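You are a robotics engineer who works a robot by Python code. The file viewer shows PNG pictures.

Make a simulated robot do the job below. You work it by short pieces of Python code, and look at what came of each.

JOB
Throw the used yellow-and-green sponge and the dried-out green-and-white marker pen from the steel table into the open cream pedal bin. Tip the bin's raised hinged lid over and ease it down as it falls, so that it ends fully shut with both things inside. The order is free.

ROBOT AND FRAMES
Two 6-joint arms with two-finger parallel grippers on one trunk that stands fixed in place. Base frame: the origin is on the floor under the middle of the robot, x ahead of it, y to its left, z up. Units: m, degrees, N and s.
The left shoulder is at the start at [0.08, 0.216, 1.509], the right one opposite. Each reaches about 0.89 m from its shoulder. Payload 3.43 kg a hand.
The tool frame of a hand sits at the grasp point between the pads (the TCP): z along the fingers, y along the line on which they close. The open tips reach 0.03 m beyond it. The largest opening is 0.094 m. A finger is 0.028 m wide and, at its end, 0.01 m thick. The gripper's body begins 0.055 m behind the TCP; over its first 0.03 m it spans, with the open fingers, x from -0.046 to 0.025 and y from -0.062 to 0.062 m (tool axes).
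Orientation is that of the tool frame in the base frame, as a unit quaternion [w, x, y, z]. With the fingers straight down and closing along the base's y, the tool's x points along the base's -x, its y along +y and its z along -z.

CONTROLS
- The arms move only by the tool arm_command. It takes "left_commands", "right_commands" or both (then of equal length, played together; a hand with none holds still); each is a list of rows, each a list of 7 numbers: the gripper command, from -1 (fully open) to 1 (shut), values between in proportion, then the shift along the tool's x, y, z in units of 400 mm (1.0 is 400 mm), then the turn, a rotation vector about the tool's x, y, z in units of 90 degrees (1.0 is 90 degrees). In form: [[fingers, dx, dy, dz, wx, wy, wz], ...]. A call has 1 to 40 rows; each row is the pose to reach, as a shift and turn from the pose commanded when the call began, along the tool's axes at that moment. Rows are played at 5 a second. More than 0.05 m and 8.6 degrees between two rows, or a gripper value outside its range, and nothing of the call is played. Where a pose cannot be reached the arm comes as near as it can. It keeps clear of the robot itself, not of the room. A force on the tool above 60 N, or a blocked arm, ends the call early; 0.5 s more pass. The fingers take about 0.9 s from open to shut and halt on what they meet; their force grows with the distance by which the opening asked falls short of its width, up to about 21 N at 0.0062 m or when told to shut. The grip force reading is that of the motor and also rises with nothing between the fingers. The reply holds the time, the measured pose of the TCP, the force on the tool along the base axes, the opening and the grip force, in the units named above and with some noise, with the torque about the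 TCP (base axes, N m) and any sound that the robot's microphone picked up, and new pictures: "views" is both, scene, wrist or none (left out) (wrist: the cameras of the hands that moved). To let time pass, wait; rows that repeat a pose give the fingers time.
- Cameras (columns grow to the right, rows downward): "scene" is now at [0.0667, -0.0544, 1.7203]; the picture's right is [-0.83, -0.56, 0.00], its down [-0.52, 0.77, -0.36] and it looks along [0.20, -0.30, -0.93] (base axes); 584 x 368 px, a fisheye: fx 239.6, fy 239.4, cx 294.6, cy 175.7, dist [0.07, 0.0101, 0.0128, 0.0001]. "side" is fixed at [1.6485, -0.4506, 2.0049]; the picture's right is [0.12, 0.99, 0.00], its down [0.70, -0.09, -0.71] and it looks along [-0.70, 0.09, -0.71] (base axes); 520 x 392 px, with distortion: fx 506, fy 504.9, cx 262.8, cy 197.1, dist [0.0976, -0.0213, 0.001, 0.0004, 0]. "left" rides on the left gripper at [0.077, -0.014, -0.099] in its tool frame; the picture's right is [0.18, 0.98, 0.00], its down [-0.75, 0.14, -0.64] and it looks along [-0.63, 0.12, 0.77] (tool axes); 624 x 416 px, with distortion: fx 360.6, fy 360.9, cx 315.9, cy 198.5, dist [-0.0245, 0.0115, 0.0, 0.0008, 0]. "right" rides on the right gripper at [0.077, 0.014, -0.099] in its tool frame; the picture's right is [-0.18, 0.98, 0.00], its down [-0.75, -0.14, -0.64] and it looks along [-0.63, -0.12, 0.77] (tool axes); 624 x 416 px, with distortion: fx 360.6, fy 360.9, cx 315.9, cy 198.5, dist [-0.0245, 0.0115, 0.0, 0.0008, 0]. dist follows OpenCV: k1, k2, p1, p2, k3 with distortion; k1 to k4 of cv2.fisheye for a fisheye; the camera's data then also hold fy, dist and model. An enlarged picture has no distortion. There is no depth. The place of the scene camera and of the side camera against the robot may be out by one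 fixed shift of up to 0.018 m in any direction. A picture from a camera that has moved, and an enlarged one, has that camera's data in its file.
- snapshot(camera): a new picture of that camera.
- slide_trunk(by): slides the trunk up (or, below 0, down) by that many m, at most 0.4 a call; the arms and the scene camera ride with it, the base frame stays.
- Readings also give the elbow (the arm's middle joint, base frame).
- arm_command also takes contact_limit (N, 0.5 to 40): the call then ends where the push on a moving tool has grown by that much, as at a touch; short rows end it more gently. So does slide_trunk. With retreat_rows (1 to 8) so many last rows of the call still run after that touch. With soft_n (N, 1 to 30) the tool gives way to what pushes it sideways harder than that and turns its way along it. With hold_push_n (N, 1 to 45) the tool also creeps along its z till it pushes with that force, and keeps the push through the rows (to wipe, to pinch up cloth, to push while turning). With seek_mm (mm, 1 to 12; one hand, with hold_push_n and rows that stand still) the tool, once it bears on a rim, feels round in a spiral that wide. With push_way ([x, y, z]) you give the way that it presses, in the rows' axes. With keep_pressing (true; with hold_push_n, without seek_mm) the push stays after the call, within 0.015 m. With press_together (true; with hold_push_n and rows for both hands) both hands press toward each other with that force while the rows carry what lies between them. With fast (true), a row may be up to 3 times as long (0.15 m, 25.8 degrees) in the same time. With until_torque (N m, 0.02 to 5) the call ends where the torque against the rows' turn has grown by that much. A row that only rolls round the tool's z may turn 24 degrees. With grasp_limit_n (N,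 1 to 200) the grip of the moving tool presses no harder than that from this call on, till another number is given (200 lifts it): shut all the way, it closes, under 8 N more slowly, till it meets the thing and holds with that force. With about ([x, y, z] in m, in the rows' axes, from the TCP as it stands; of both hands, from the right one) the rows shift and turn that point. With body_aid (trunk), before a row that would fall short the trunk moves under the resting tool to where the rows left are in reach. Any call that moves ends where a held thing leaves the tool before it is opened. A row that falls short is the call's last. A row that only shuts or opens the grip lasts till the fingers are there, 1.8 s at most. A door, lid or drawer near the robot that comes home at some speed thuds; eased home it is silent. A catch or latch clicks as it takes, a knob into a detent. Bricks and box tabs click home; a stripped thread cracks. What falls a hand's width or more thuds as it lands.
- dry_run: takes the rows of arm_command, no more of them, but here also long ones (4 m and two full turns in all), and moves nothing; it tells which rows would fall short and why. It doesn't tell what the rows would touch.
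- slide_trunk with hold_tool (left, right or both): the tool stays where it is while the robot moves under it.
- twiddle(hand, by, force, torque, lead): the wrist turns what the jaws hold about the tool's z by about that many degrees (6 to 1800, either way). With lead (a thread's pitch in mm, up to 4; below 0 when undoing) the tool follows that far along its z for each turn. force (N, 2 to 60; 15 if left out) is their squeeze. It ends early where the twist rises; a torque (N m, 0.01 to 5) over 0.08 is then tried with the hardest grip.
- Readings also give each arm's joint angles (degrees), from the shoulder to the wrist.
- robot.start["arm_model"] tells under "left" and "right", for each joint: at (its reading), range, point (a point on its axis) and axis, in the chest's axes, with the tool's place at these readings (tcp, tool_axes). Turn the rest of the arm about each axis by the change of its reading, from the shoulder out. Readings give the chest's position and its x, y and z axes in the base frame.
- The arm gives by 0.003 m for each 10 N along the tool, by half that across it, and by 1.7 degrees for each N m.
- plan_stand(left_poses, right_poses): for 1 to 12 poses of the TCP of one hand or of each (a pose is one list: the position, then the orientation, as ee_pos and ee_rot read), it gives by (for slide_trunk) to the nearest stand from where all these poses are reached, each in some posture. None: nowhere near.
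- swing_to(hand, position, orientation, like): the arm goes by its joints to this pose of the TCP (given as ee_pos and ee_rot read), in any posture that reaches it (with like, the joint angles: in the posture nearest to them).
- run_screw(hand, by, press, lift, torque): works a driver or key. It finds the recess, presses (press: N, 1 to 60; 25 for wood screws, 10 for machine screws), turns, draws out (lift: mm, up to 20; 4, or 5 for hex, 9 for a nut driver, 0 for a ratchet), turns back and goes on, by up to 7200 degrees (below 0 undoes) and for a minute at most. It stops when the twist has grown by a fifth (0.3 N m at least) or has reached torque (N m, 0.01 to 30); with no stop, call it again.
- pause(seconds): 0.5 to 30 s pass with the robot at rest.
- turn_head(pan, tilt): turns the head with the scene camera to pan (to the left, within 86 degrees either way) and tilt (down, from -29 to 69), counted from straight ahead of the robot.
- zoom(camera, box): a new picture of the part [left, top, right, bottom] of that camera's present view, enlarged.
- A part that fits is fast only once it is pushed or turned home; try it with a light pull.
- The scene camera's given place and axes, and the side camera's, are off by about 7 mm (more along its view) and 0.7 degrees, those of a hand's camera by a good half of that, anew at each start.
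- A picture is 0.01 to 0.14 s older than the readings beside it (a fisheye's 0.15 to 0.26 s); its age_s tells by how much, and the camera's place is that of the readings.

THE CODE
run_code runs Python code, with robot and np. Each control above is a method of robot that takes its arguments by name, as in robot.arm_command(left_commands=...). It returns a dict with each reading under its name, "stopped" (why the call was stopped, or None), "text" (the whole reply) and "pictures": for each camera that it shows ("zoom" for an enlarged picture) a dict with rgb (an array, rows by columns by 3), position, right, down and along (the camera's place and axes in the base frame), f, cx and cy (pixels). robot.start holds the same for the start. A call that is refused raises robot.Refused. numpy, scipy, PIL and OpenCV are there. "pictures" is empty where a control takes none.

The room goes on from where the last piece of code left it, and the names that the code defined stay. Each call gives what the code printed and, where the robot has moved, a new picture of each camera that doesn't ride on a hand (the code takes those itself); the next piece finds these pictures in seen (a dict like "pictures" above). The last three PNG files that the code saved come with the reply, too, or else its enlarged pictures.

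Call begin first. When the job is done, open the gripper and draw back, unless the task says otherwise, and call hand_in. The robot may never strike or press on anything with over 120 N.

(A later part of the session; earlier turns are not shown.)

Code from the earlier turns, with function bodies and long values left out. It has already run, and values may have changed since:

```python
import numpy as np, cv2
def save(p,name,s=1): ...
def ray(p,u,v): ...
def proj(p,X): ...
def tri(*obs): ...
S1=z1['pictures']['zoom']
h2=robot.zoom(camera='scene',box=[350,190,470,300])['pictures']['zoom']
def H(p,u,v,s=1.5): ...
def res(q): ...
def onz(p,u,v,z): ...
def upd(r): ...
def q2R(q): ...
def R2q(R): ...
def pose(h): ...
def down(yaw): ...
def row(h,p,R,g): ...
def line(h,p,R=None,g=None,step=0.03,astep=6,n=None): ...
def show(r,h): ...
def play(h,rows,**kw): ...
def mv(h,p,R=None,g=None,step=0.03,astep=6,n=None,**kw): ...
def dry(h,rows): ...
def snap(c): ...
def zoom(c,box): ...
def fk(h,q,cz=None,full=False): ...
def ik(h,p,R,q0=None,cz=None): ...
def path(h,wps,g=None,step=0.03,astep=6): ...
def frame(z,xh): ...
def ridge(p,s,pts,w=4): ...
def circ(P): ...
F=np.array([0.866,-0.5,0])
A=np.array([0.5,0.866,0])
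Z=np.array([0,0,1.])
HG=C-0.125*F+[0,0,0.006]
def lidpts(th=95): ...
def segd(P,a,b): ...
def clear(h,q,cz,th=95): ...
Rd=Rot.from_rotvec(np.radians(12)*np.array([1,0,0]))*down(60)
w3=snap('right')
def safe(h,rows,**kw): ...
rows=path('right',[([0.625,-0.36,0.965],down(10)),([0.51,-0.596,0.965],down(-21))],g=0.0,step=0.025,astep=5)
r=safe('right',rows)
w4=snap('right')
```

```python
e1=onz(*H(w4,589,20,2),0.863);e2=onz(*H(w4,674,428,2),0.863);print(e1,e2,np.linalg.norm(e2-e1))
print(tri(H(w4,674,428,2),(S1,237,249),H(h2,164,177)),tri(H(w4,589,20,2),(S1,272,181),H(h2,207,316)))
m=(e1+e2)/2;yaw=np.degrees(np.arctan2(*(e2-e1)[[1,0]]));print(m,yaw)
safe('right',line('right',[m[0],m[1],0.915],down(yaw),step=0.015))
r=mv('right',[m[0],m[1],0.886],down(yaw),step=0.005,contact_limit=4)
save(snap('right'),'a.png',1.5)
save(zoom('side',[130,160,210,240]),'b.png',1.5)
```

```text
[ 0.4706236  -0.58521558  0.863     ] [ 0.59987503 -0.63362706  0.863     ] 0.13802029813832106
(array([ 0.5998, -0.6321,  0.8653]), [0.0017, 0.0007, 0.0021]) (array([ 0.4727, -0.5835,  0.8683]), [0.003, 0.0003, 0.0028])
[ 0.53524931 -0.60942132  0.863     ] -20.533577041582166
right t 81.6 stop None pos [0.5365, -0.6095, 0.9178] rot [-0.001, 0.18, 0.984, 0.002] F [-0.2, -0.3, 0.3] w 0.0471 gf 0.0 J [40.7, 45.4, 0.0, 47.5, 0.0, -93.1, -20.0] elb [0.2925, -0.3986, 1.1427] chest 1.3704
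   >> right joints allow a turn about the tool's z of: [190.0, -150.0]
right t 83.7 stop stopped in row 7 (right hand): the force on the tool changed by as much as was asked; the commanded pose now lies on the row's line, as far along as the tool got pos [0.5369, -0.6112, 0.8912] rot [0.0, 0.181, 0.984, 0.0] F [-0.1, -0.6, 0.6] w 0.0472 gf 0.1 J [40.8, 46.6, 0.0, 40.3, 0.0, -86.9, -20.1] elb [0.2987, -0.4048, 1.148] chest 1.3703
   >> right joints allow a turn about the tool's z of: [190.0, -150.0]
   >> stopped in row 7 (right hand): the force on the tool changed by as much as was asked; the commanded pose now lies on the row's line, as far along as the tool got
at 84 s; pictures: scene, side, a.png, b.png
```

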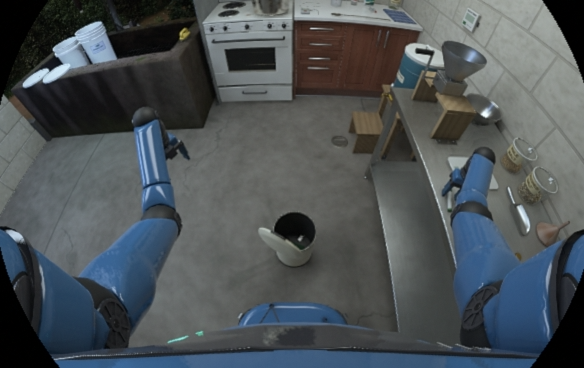

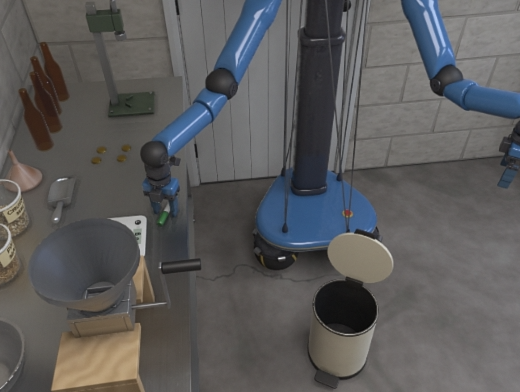

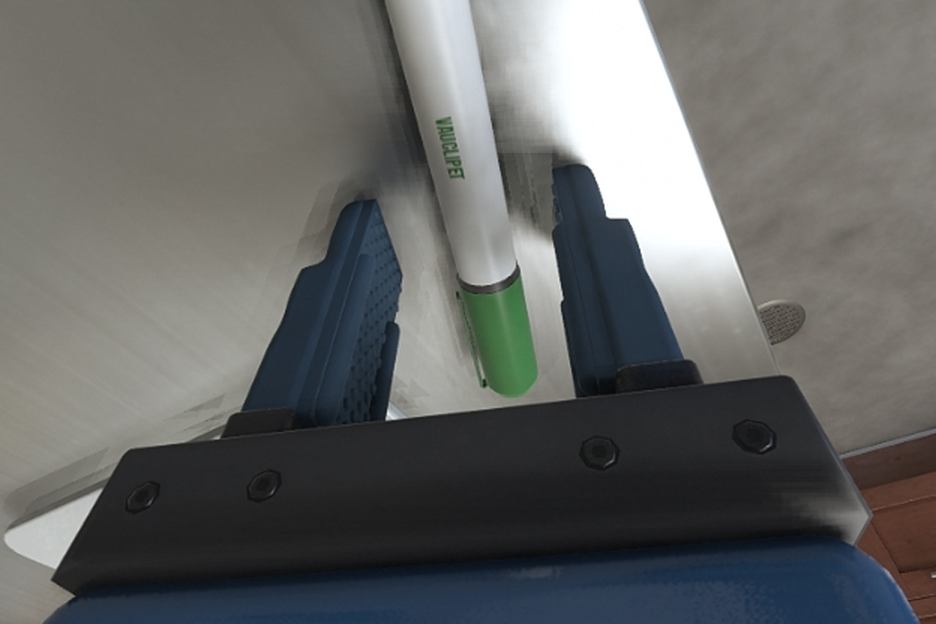

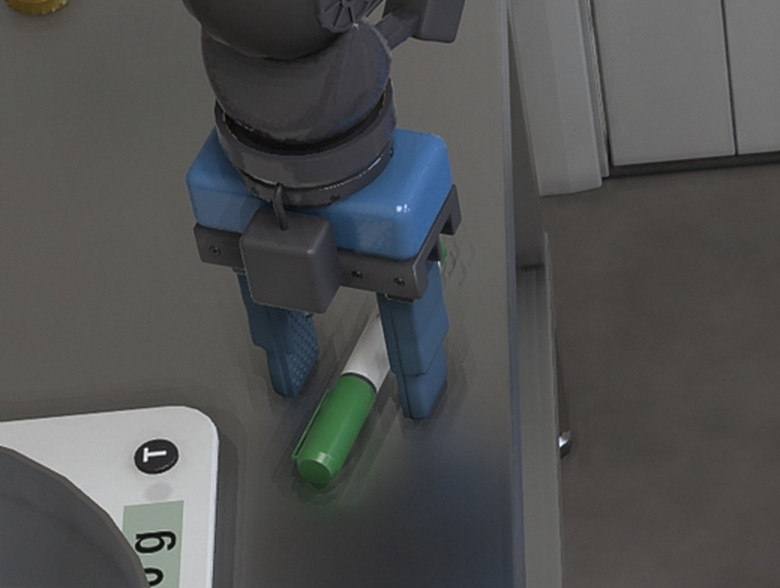

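```python
p,R=pose('right')
rows=[row('right',p+[0.0003,0.001,0.001],R,0.0)]+[row('right',p+[0.0003,0.001,0.001],R,1.0)]*5
r=play('right',rows,grasp_limit_n=12)
r=safe('right',line('right',[0.535,-0.608,0.965],R,step=0.015))
save(snap('right'),'a.png',1.5)
save(zoom('side',[120,130,220,240]),'b.png',1.5)
```

```text
right t 86.4 stop None pos [0.5377, -0.6096, 0.8909] rot [0.0, 0.18, 0.984, 0.0] F [-0.9, -0.5, 0.6] w 0.0172 gf 12.0 J [40.8, 46.6, 0.0, 40.5, -0.1, -87.2, -20.0] elb [0.2992, -0.4056, 1.15] chest 1.3704
   >> right joints allow a turn about the tool's z of: [190.0, -150.0]
right t 87.9 stop None pos [0.5327, -0.6082, 0.9661] rot [0.0, 0.18, 0.984, 0.0] F [0.3, -0.9, -0.2] w 0.0172 gf 12.4 J [40.8, 44.6, 0.0, 57.6, -0.1, -102.2, -20.1] elb [0.2887, -0.3989, 1.1394] chest 1.3704
   >> right joints allow a turn about the tool's z of: [190.0, -150.0]
at 88 s; pictures: scene, side, a.png, b.png
```

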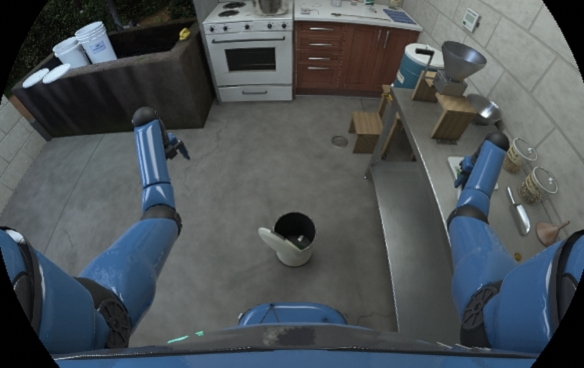

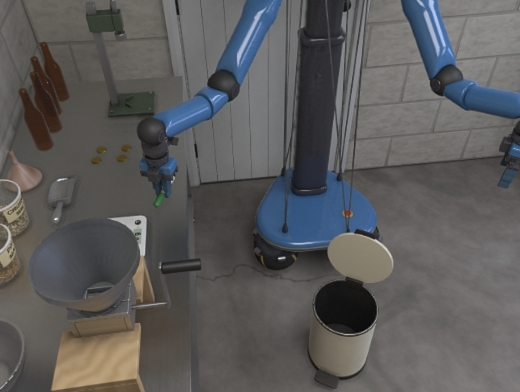

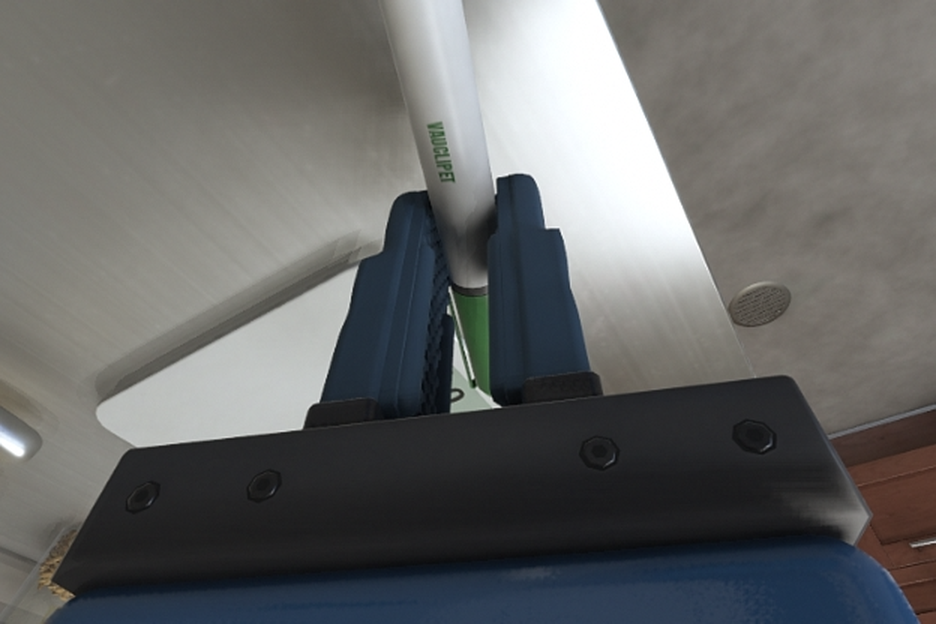

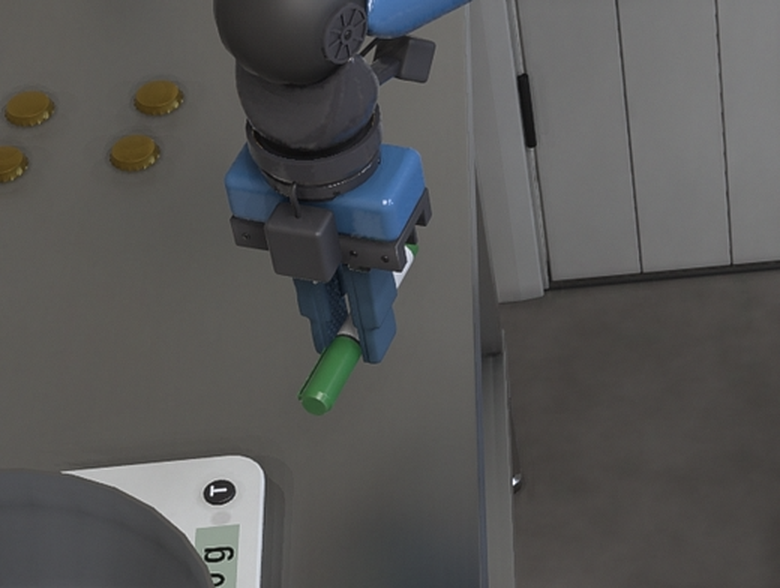

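```python
rows=path('right',[([0.63,-0.36,0.955],down(15)),([0.625,-0.03,0.935],Rd)],step=0.025,astep=5)
r=safe('right',rows)
r=upd(robot.slide_trunk(by=-0.25));r=upd(robot.slide_trunk(by=0.88-r['chest position'][2]));show(r,'right')
save(snap('right'),'a.png',1.5)
save(zoom('side',[290,220,410,392]),'b.png',1.5)
```

```text
right t 93.3 stop None pos [0.6257, -0.0301, 0.9324] rot [0.052, -0.495, 0.862, 0.092] F [-0.1, -0.5, 0.1] w 0.0172 gf 12.0 J [-14.7, 36.5, 0.0, 66.0, 11.9, -99.1, -42.9] elb [0.317, -0.1571, 1.1023] chest 1.3704
   >> right joints allow a turn about the tool's z of: [210.0, -130.0]
right t 100.4 stop None pos [0.6261, -0.0298, 0.4427] rot [0.053, -0.494, 0.863, 0.092] F [0.0, -0.2, -0.3] w 0.0172 gf 12.4 J [-14.6, 36.6, 0.0, 65.7, 11.9, -98.9, -42.9] elb [0.3196, -0.1547, 0.6126] chest 0.8815
at 100 s; pictures: scene, side, a.png, b.png
```

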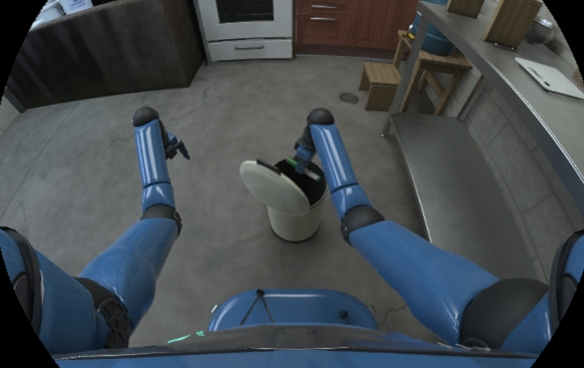

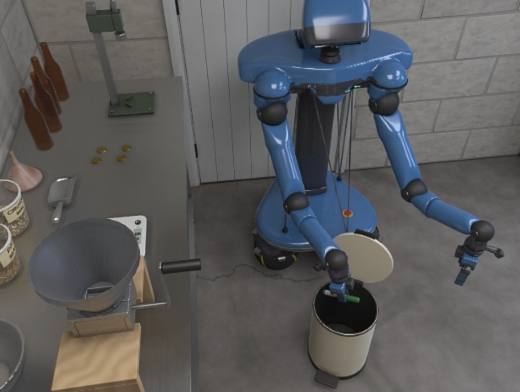

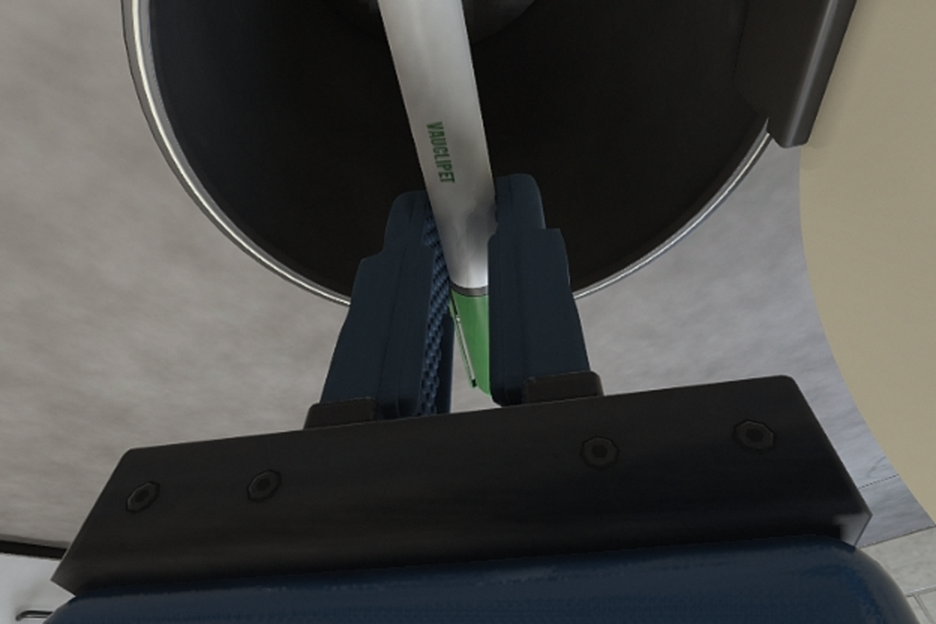

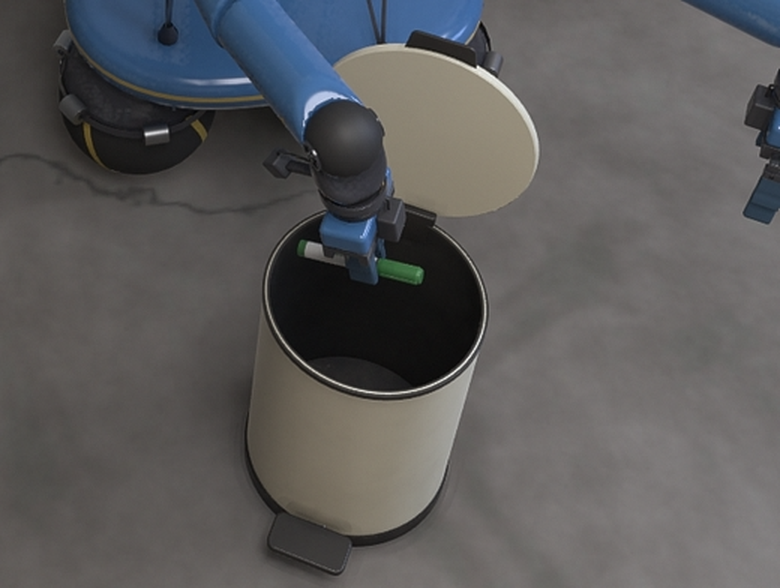

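```python
r=mv('right',[0.622,-0.023,0.32],Rd,step=0.015,contact_limit=5)
if not r['stopped']:
    r=play('right',[[-0.3,0,0,0,0,0,0]]*4)
    r=upd(robot.pause(seconds=0.7));show(r,'right')
    r=mv('right',[0.625,-0.035,0.47],Rd,step=0.02,g=-1)
    # look into the bin
    Rv=frame([0.0,-0.30,-1],[-0.3,-1,0])
    print(ik('right',np.array([0.62,-0.06,0.50]),Rv))
    w5=snap('right');save(w5,'a.png',2)
```

```text
right t 105.8 stop None pos [0.6218, -0.0256, 0.319] rot [0.049, -0.499, 0.861, 0.088] F [0.3, -1.2, -0.5] w 0.0172 gf 12.1 J [-15.4, 39.9, 0.0, 37.2, 11.7, -74.4, -47.7] elb [0.3327, -0.1468, 0.6268] chest 0.8814
   >> right joints allow a turn about the tool's z of: [220.0, -120.0]
right t 107.3 stop None pos [0.6217, -0.0255, 0.3189] rot [0.049, -0.499, 0.86, 0.089] F [0.1, -0.7, 0.1] w 0.0611 gf 0.2 J [-15.4, 40.0, 0.0, 37.1, 11.7, -74.4, -47.7] elb [0.3327, -0.1468, 0.6268] chest 0.8814
   >> right joints allow a turn about the tool's z of: [220.0, -120.0]
right t 108.0 stop None pos [0.6217, -0.0255, 0.319] rot [0.049, -0.499, 0.86, 0.089] F [-0.8, 0.0, 0.4] w 0.0611 gf 0.2 J [-15.4, 40.0, 0.0, 37.1, 11.7, -74.4, -47.7] elb [0.3327, -0.1468, 0.6268] chest 0.8814
right t 110.0 stop None pos [0.6241, -0.035, 0.4708] rot [0.056, -0.5, 0.86, 0.089] F [-0.1, 0.3, -0.1] w 0.0938 gf 0.0 J [-14.3, 36.5, 0.0, 70.8, 11.9, -103.5, -42.7] elb [0.318, -0.1539, 0.612] chest 0.8814
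   >> right joints allow a turn about the tool's z of: [210.0, -130.0]
(array([ -21.7,   41.3,    0. ,   66.7,  -16.9, -113.3,  -56.9]), 0.0)
at 110 s; pictures: scene, side, a.png
```

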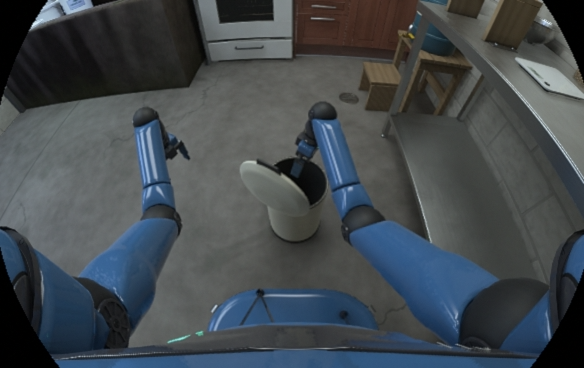

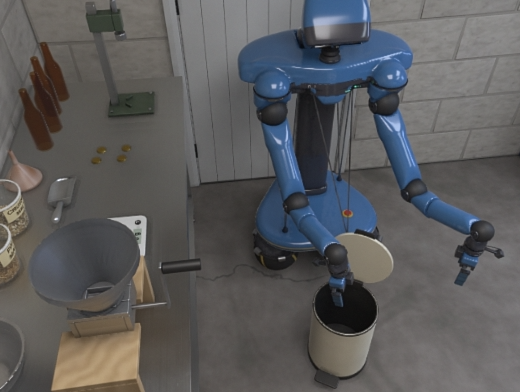

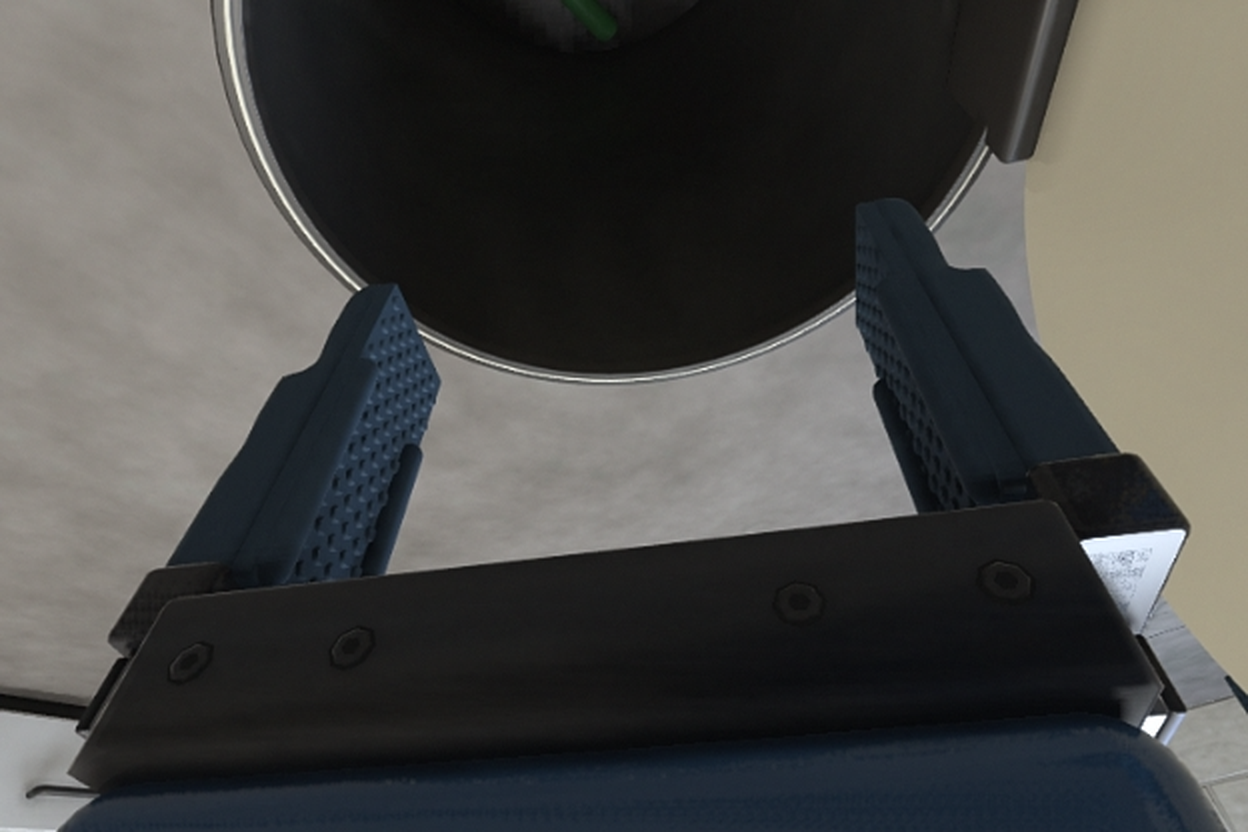

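```python
r=upd(robot.slide_trunk(by=0.17));show(r,'right')
Rv=frame([-0.08,-0.22,-1],-A)
pv=np.array([0.655,-0.02,0.60])
q,e=ik('right',pv,Rv);print(q,e,clear('right',q,r['chest position'][2]))
if e<0.002 and min(clear('right',q,r['chest position'][2]).values())>0.035:
    safe('right',line('right',pv,Rv,step=0.02,astep=4))
    w6=snap('right');save(w6,'a.png',2)
```

```text
right t 112.6 stop None pos [0.6243, -0.0328, 0.6389] rot [0.056, -0.5, 0.86, 0.089] F [0.1, 0.0, 1.2] w 0.0938 gf 0.1 J [-14.4, 36.7, 0.0, 70.7, 12.0, -103.7, -42.7] elb [0.3191, -0.156, 0.7822] chest 1.049
[-22.1  62.8   0.   12.5  -9.8 -84.2 -35.9] 0.0002 {'upper': np.float64(0.267), 'fore': np.float64(0.187), 'hand': np.float64(0.126), 'cam': np.float64(0.186)}
right t 114.8 stop None pos [0.6536, -0.0219, 0.6019] rot [-0.089, -0.494, 0.861, -0.074] F [0.0, -0.8, 0.1] w 0.0938 gf 0.1 J [-22.0, 61.6, 0.0, 15.0, -9.8, -85.7, -36.1] elb [0.3928, -0.0906, 0.9106] chest 1.0511
   >> right joints allow a turn about the tool's z of: [30.0, -50.0]
at 115 s; pictures: scene, side, a.png
```

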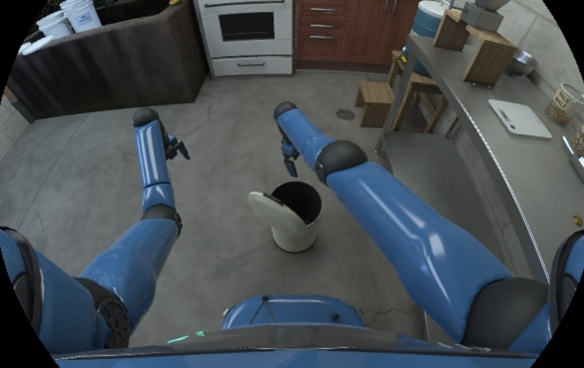

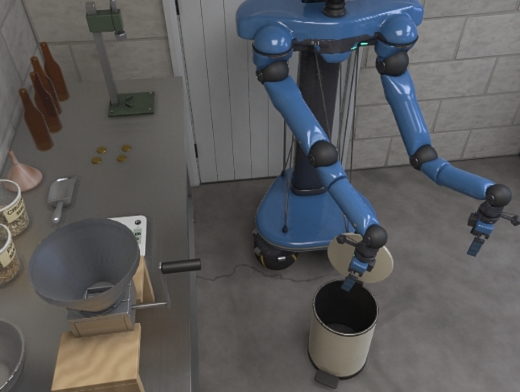

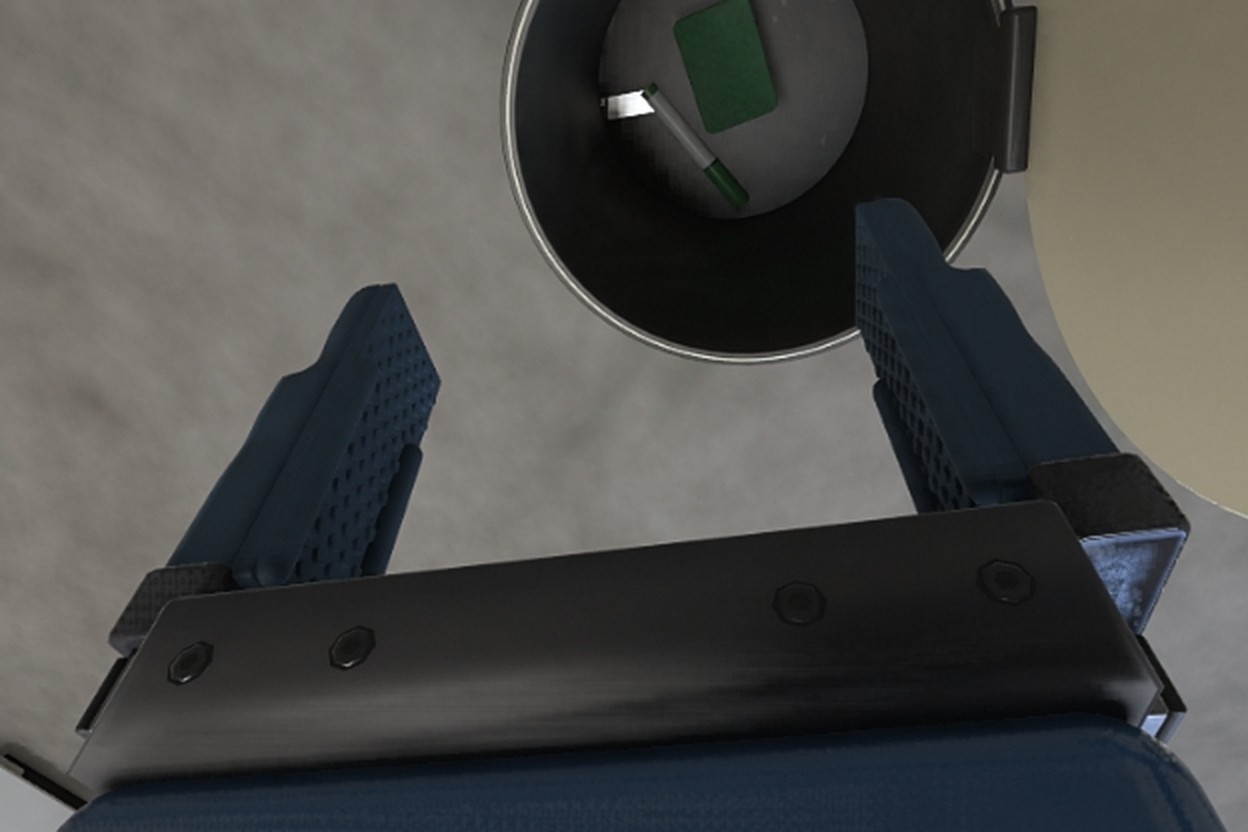

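```python
def un(th):
    t=np.radians(th);return np.cos(t)*F+np.sin(t)*Z,-np.sin(t)*F+np.cos(t)*Z
def lidpose(th,ru=0.272,aa=-0.04,nn=0.008,beta=10,back=0):
    u,n=un(th);b=np.radians(beta);d=np.cos(b)*A-np.sin(b)*u
    return HG+ru*u+aa*A+nn*n-back*d,frame(d,u)
for cz in (0.72,0.76,0.80):
    q=np.array([0,-10,0,110,-60,-60,0.])
    print('cz',cz)
    for th,back in [(95,0.15),(95,0),(80,0),(60,0),(45,0),(30,0),(15,0),(0,0),(0,0.08)]:
        p,R=lidpose(th,back=back);q,e=ik('right',p,R,q0=q,cz=cz)
        print(th,back,p.round(3),q,e,fk('right',q,cz,True)[2][3].round(3))
```

```text
cz 0.72
95 0.15 [ 0.386 -0.086  0.653] [  14.1   17.4    0.   147.  -100.4   96.5  -19.2] 0.0412 [ 0.22  -0.251  0.385]
95 0 [0.462 0.041 0.627] [ -16.6   16.2    0.   141.7 -138.    83.5  -19.9] 0.0 [ 0.211 -0.177  0.383]
80 0 [0.524 0.005 0.626] [  -7.    21.9    0.   130.3 -125.9   83.4  -12.4] 0.0 [ 0.249 -0.195  0.398]
60 0 [ 0.602 -0.04   0.597] [   1.    27.     0.   111.5 -113.9   81.2   -7.4] 0.0 [ 0.278 -0.219  0.414]
45 0 [ 0.651 -0.068  0.555] [   4.7   30.1    0.    95.5 -106.6   79.6   -6.3] 0.0 [ 0.294 -0.233  0.425]
30 0 [ 0.69  -0.091  0.5  ] [   7.    33.3    0.    77.8 -100.    78.5   -6.9] 0.0 [ 0.309 -0.244  0.438]
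15 0 [ 0.715 -0.105  0.435] [  8.3  37.6   0.   57.1 -93.6  78.2  -9.5] 0.0 [ 0.328 -0.252  0.456]
0 0 [ 0.725 -0.111  0.365] [  8.7  48.    0.   22.5 -86.2  79.4 -19.8] 0.0 [ 0.371 -0.26   0.505]
0 0.08 [ 0.698 -0.186  0.365] [ 16.6  42.5   0.   33.4 -89.2  86.7 -14.1] 0.0 [ 0.341 -0.293  0.478]
cz 0.76
95 0.15 [ 0.386 -0.086  0.653] [  14.1    6.8    0.   147.  -102.5   92.7  -29.8] 0.0346 [ 0.158 -0.235  0.405]
95 0 [0.462 0.041 0.627] [ -16.6    9.5    0.   139.8 -137.    77.1  -25.8] 0.0 [ 0.173 -0.188  0.409]
80 0 [0.524 0.005 0.626] [  -7.    16.3    0.   128.5 -125.    79.2  -18.4] 0.0 [ 0.217 -0.199  0.423]
60 0 [ 0.602 -0.04   0.597] [   1.    23.     0.   109.3 -112.9   78.7  -13.2] 0.0 [ 0.256 -0.219  0.441]
45 0 [ 0.651 -0.068  0.555] [   4.7   27.3    0.    92.3 -105.4   78.   -12.1] 0.0 [ 0.279 -0.232  0.455]
30 0 [ 0.69  -0.091  0.5  ] [  7.   31.9   0.   72.9 -98.7  77.5 -13.2] 0.0 [ 0.302 -0.243  0.472]
15 0 [ 0.715 -0.105  0.435] [  8.3  38.6   0.   48.  -91.9  77.8 -17.7] 0.0 [ 0.333 -0.252  0.5  ]
0 0 [ 0.725 -0.111  0.365] [  8.5  50.    0.   12.5 -85.   77.2 -27.9] 0.0134 [ 0.379 -0.26   0.556]
0 0.08 [ 0.698 -0.186  0.365] [ 16.6  49.5   0.   12.5 -88.6  85.5 -28.1] 0.0074 [ 0.368 -0.301  0.553]
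cz 0.8
95 0.15 [ 0.386 -0.086  0.653] [  13.6   -2.5    0.   147.  -105.2   88.9  -38.9] 0.0232 [ 0.101 -0.221  0.437]
95 0 [0.462 0.041 0.627] [ -16.6    3.7    0.   136.9 -135.2   70.9  -32.1] 0.0 [ 0.138 -0.198  0.441]
80 0 [0.524 0.005 0.626] [  -7.    11.5    0.   126.  -123.6   75.   -24.7] 0.0 [ 0.188 -0.202  0.452]
60 0 [ 0.602 -0.04   0.597] [   1.    19.6    0.   106.2 -111.6   76.3  -19.3] 0.0 [ 0.237 -0.218  0.471]
45 0 [ 0.651 -0.068  0.555] [   4.7   25.1    0.    88.3 -104.1   76.4  -18.3] 0.0 [ 0.267 -0.231  0.488]
30 0 [ 0.69  -0.091  0.5  ] [  7.   31.3   0.   66.7 -97.1  76.6 -20.1] 0.0 [ 0.299 -0.242  0.51 ]
15 0 [ 0.715 -0.105  0.435] [  8.3  42.    0.   34.2 -89.7  77.7 -28.3] 0.0 [ 0.348 -0.255  0.556]
0 0 [ 0.725 -0.111  0.365] [  8.3  47.4   0.   12.5 -84.8  73.9 -30.5] 0.0299 [ 0.369 -0.258  0.582]
0 0.08 [ 0.698 -0.186  0.365] [ 16.5  46.9   0.   12.5 -88.8  82.1 -30.6] 0.0239 [ 0.358 -0.298  0.58 ]
at 115 s; pictures: none, as the robot has not moved
```

```python
safe('right',line('right',[0.60,-0.12,0.63],down(45),step=0.02,astep=4))
r=upd(robot.slide_trunk(by=0.2));cz=r['chest position'][2];show(r,'right')
p,R=lidpose(90,aa=-0.06)
pz=p+[0,0,cz-0.76]
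q,e=ik('right',pz,R,q0=[-16,10,0,139,-137,77,-25]);print(pz,q,e)
r=upd(robot.swing_to(hand='right',position=pz.tolist(),orientation=R2q(R),like=q.tolist()));show(r,'right')
```

```text
right t 116.5 stop None pos [0.6008, -0.1187, 0.6284] rot [-0.001, -0.382, 0.924, 0.003] F [-0.7, 0.5, 0.1] w 0.0938 gf 0.1 J [-10.4, 31.1, 0.0, 79.0, 0.3, -110.2, -34.2] elb [0.2952, -0.1755, 0.7582] chest 1.0511
   >> right joints allow a turn about the tool's z of: [200.0, -130.0]
right t 119.6 stop None pos [0.6004, -0.1186, 0.8277] rot [-0.001, -0.382, 0.924, 0.002] F [0.3, -0.2, 0.0] w 0.0938 gf 0.0 J [-10.4, 31.1, 0.0, 79.1, 0.2, -110.4, -34.3] elb [0.295, -0.1754, 0.9603] chest 1.2484
[0.472822 0.01154  1.1174  ] [ -10.2   10.4    0.   138.8 -130.2   79.9  -23.3] 0.0
right t 124.6 stop None pos [0.4728, 0.012, 1.1172] rot [-0.322, 0.664, 0.38, 0.558] F [-1.1, 0.7, -0.2] w 0.0938 gf 0.1 J [-10.2, 10.2, 0.0, 138.7, -130.1, 79.6, -23.3] elb [0.1784, -0.1993, 0.8986] chest 1.2485
at 125 s; pictures: scene, side
```

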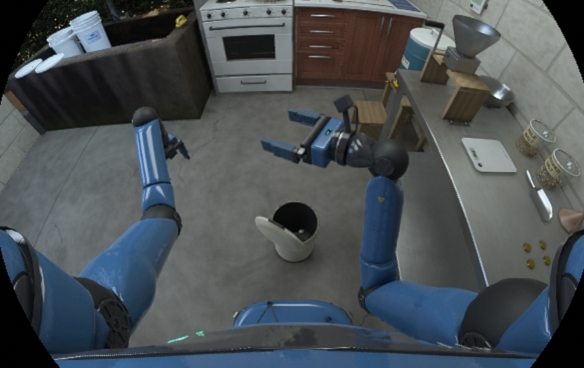

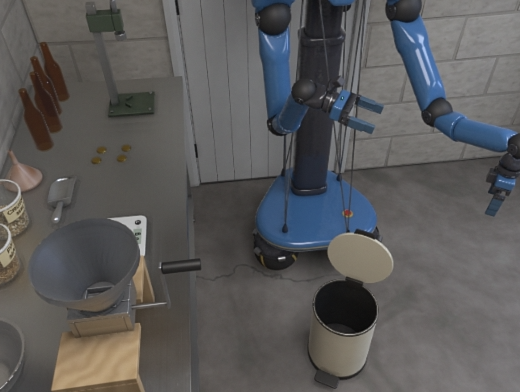

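```python
r=upd(robot.slide_trunk(by=-0.385));show(r,'right')
w7=snap('right');save(w7,'a.png',2)
save(zoom('side',[290,170,420,320]),'b.png',1.5)
```

```text
right t 129.8 stop None pos [0.4735, 0.0122, 0.7331] rot [-0.322, 0.664, 0.38, 0.557] F [-0.2, -0.3, 0.3] w 0.0938 gf 0.0 J [-10.2, 10.1, 0.0, 138.7, -130.1, 79.5, -23.4] elb [0.1779, -0.1954, 0.5149] chest 0.8652
at 130 s; pictures: scene, side, a.png, b.png
```

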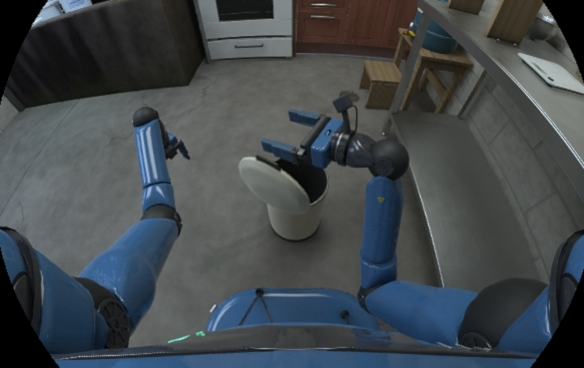

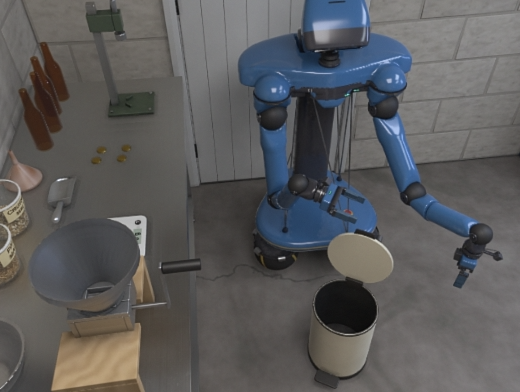

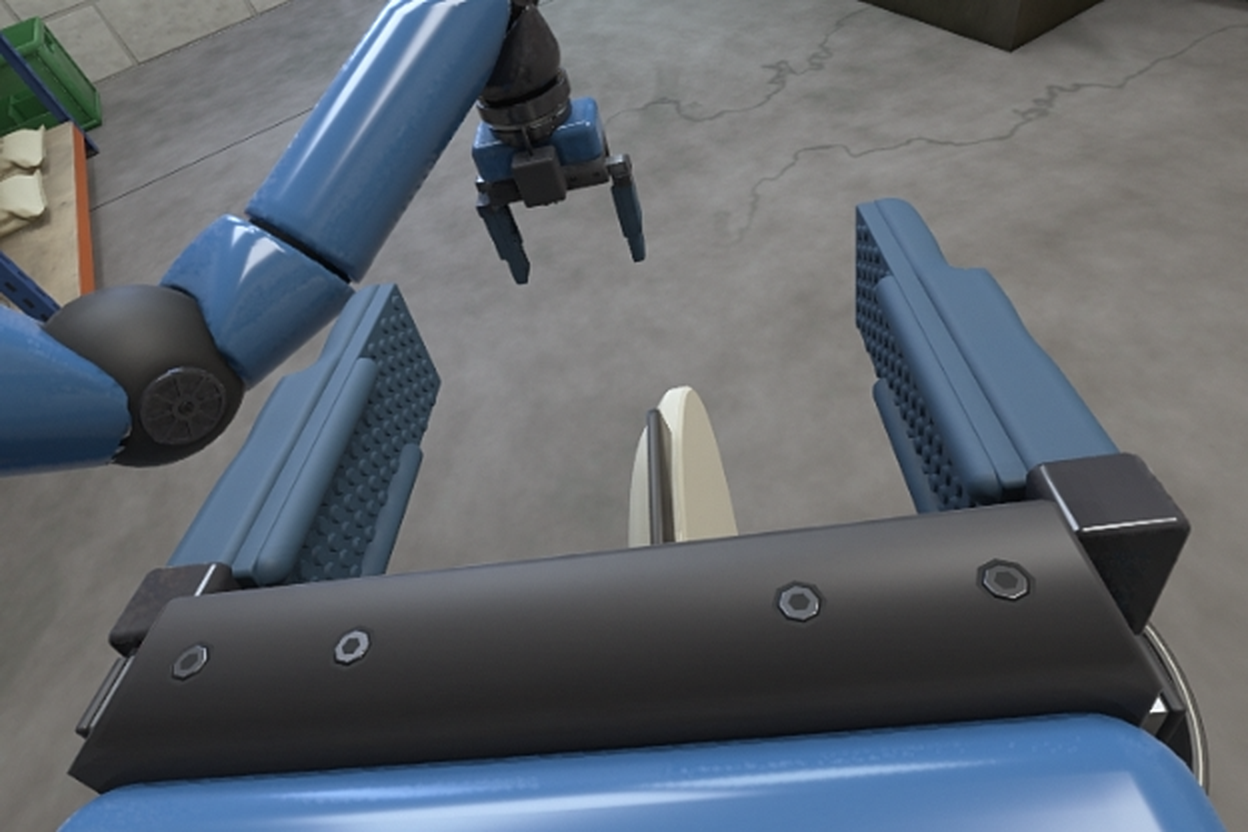

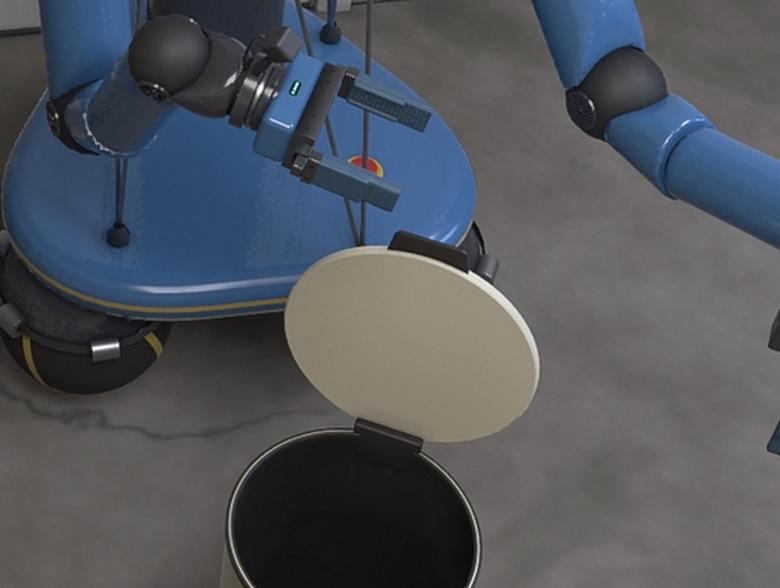

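```python
p,R=lidpose(90,aa=-0.075,nn=0.02);p[2]=0.675
safe('right',line('right',p,R,step=0.015))
w8=zoom('right',[230,80,440,300]);save(w8,'a.png',2)
s8=zoom('side',[320,205,410,305]);save(s8,'b.png',2)
h8=zoom('scene',[230,125,320,215]);save(h8,'c.png',1.6)
```

```text
right t 131.3 stop None pos [0.4538, 0.0039, 0.6735] rot [-0.323, 0.663, 0.387, 0.554] F [-1.1, 0.4, -0.3] w 0.0938 gf 0.1 J [-9.1, -0.5, 0.0, 137.6, -126.7, 73.1, -33.7] elb [0.1132, -0.21, 0.5041] chest 0.8652
   >> right joints allow a turn about the tool's z of: [200.0, -130.0]
at 131 s; pictures: scene, side, a.png, b.png, c.png
```

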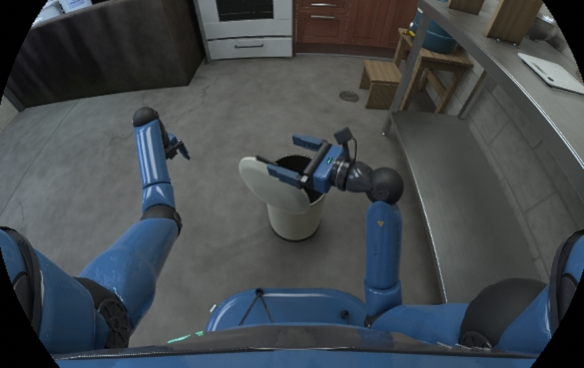

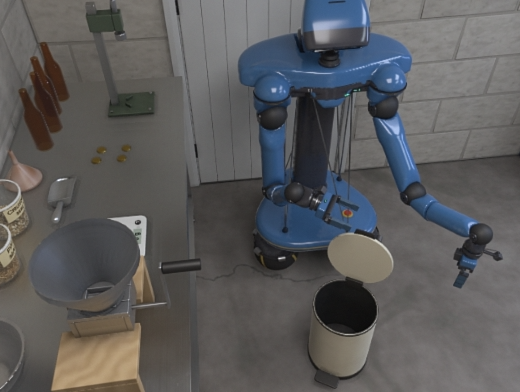

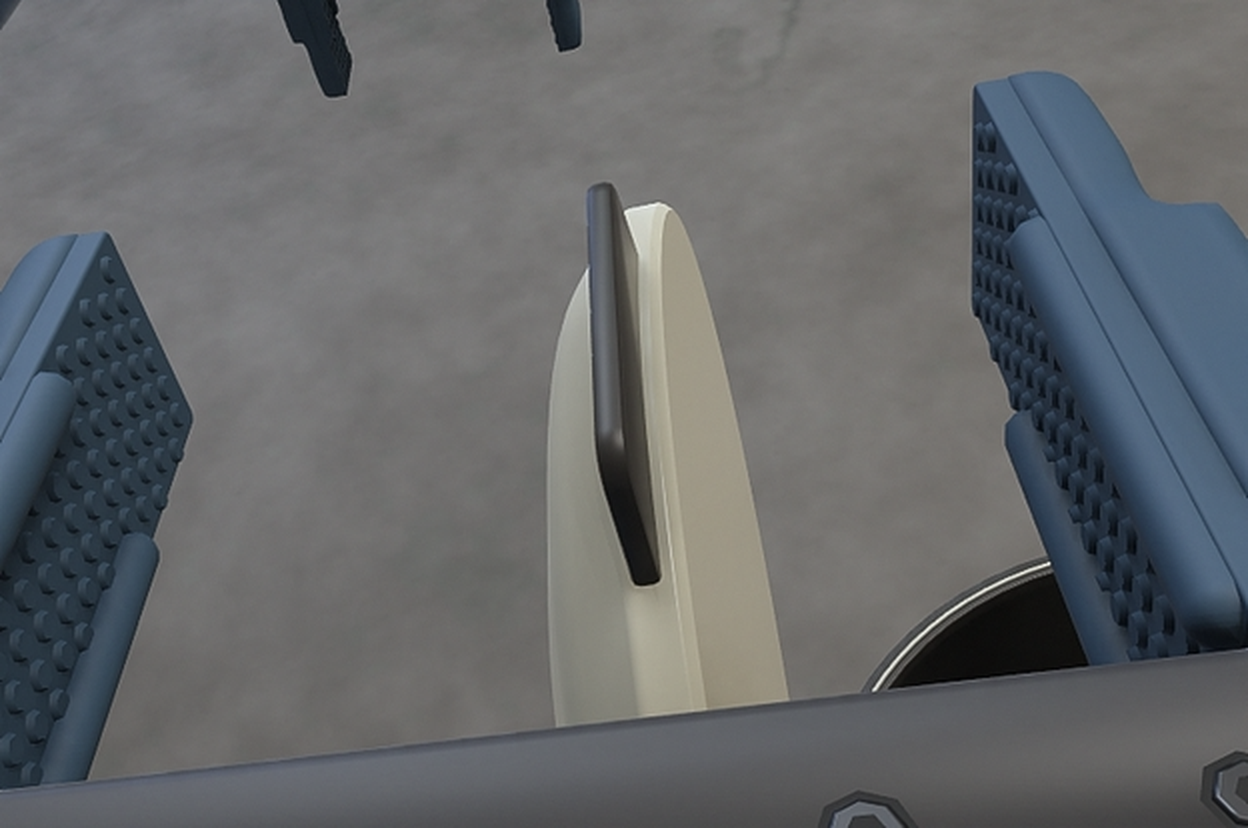

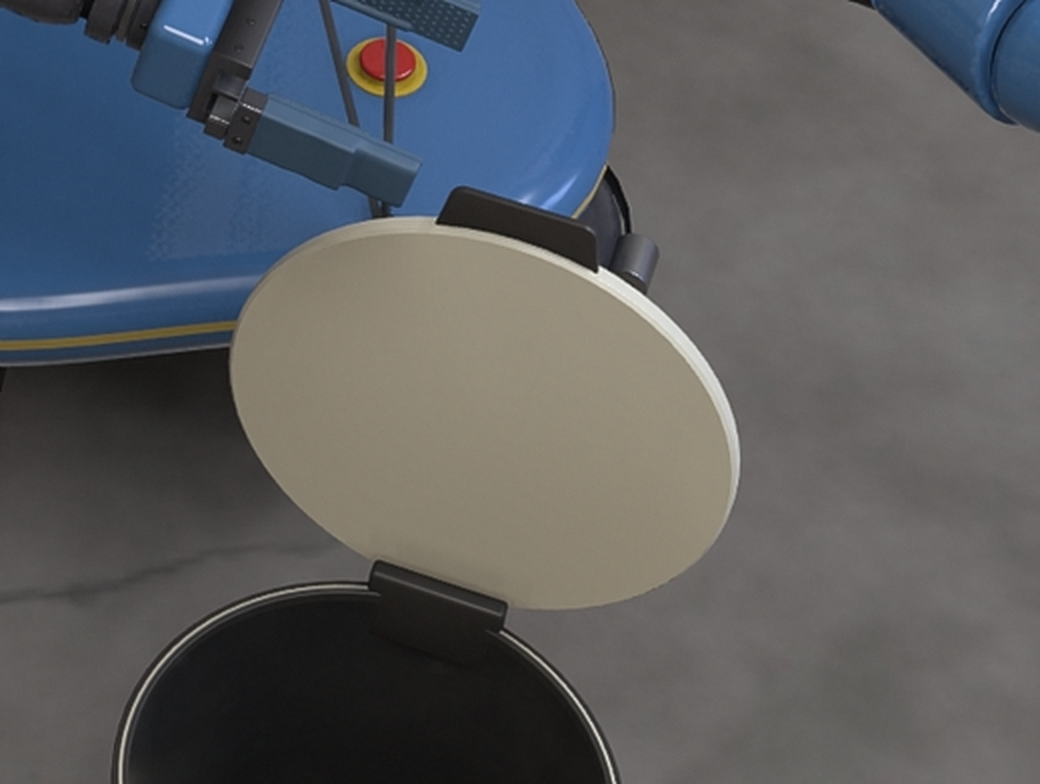

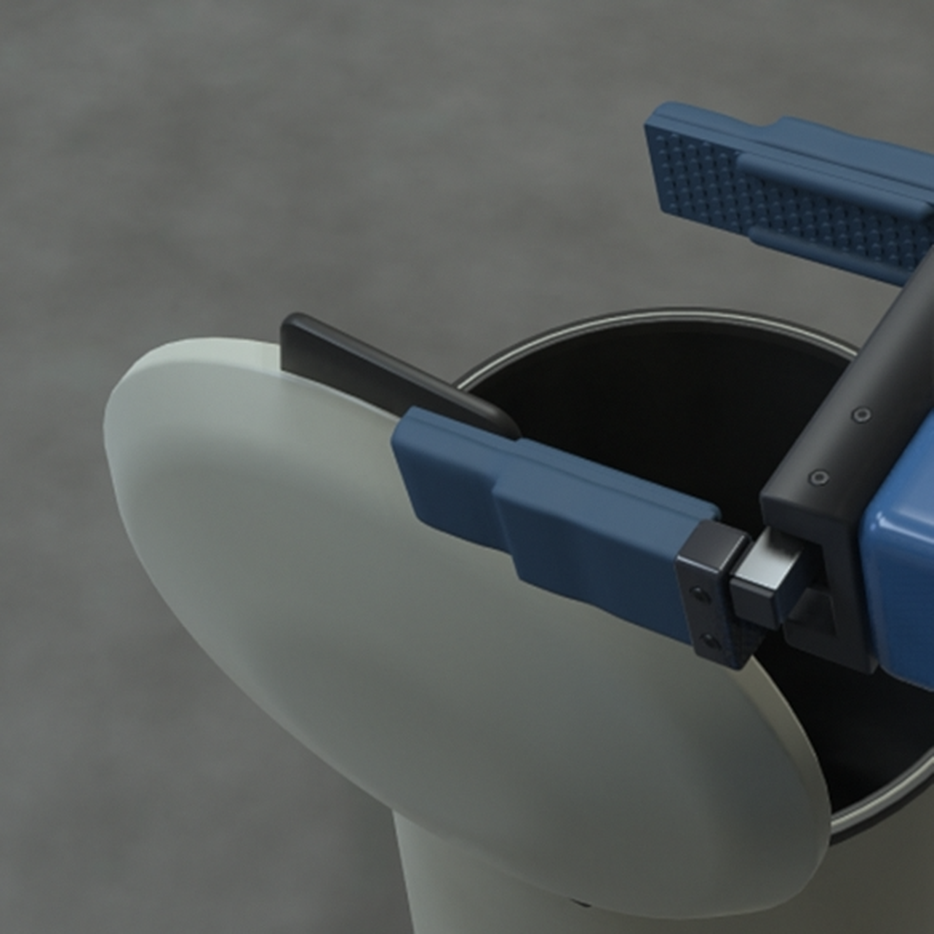

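```python
p8,R8=pose('right')
tips=np.array([[.014,-.047,.03],[-.014,-.047,.03],[.014,.047,.03],[-.014,.047,.03]])
T8=p8+R8.apply(tips)
print('wrist',proj(w8,T8)*2+.5,'obs (107,234),(193,417),(974,86),(973,314)')
print('head',(proj(h8,T8)+.5)*1.6,'obs -,-,(644,124),(661,210)')
print('side',(proj(s8,T8)+.5)*2,'obs (480,3),(462,51),(423,161),-')
print('tab far top',tri(H(w7,654,412,2),H(w8,600,187,2)),tri(H(w8,600,187,2),H(h8,294,317,1.6)),tri(H(w8,600,187,2),H(s8,592,228,2)))
print('tab near top',tri(H(w8,611,445,2),H(h8,507,417,1.6)),tri(H(w8,611,445,2),H(s8,459,188,2)))
print('tab near base',tri(H(w8,660,582,2),H(s8,439,223,2)))
print('hinge block far end top',tri(H(w6,1016,170,2),H(w5,1018,159,2),H(w3,757,107,1.5)),tri(H(w6,1016,170,2),H(s8,505,606,2)))
print('hinge block near end top',tri(H(w6,1022,9,2),H(s8,376,564,2)))
RP2={'w6':ridge(w6,2,[(530,5),(510,70),(510,140),(530,220),(570,280),(630,330),(700,356),(760,359),(830,339),(975,222),(993,180)],w=3),
'w5':ridge(w5,2,[(222,30),(240,110),(275,190),(340,270),(440,345),(520,372),(600,381),(700,372),(780,345),(840,310),(960,190)],w=4)}
for z in (0.345,0.35,0.355):
    for k,pp in (('w6',w6),('w5',w5)): print(z,k,circ(np.array([onz(pp,u,v,z) for u,v in RP2[k]])))
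```

```text
wrist [[ 97.95254497 187.74232097]
 [189.16339509 389.40519472]
 [982.72216334  32.94481361]
 [978.36910992 266.50265873]] obs (107,234),(193,417),(974,86),(973,314)
head [[416.9514923  448.30073783]
 [446.51128526 531.36992715]
 [636.26695257 168.11084061]
 [655.53166595 254.63806641]] obs -,-,(644,124),(661,210)
side [[486.08685873   9.65097642]
 [467.64719614  47.66484533]
 [432.0908204  149.97227032]
 [413.64785075 187.65604227]] obs (480,3),(462,51),(423,161),-
tab far top (array([0.5092, 0.0982, 0.6073]), [0.0005, 0.0005]) (array([0.5113, 0.0952, 0.6165]), [0.0069, 0.0069]) (array([0.5066, 0.0944, 0.6114]), [0.0002, 0.0002])
tab near top (array([0.4761, 0.0383, 0.6234]), [0.0053, 0.0053]) (array([0.4752, 0.0406, 0.6127]), [0.0012, 0.0012])
tab near base (array([0.4743, 0.0337, 0.5866]), [0.0001, 0.0001])
hinge block far end top (array([0.5365, 0.0845, 0.3585]), [0.0004, 0.0009, 0.0008]) (array([0.5368, 0.0825, 0.3599]), [0.0014, 0.0014])
hinge block near end top (array([0.5031, 0.0249, 0.3582]), [0.0012, 0.0012])
0.345 w6 (array([ 0.62  , -0.0039,  0.1185]), np.float64(0.0011))
0.345 w5 (array([ 0.6204, -0.0049,  0.1194]), np.float64(0.0009))
0.35 w6 (array([ 0.6199, -0.0046,  0.1169]), np.float64(0.0011))
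0.35 w5 (array([ 0.6193, -0.0075,  0.1166]), np.float64(0.0009))
0.355 w6 (array([ 0.6198, -0.0054,  0.1153]), np.float64(0.0011))
0.355 w5 (array([ 0.6182, -0.0102,  0.1137]), np.float64(0.0008))
at 131 s; pictures: none, as the robot has not moved
```

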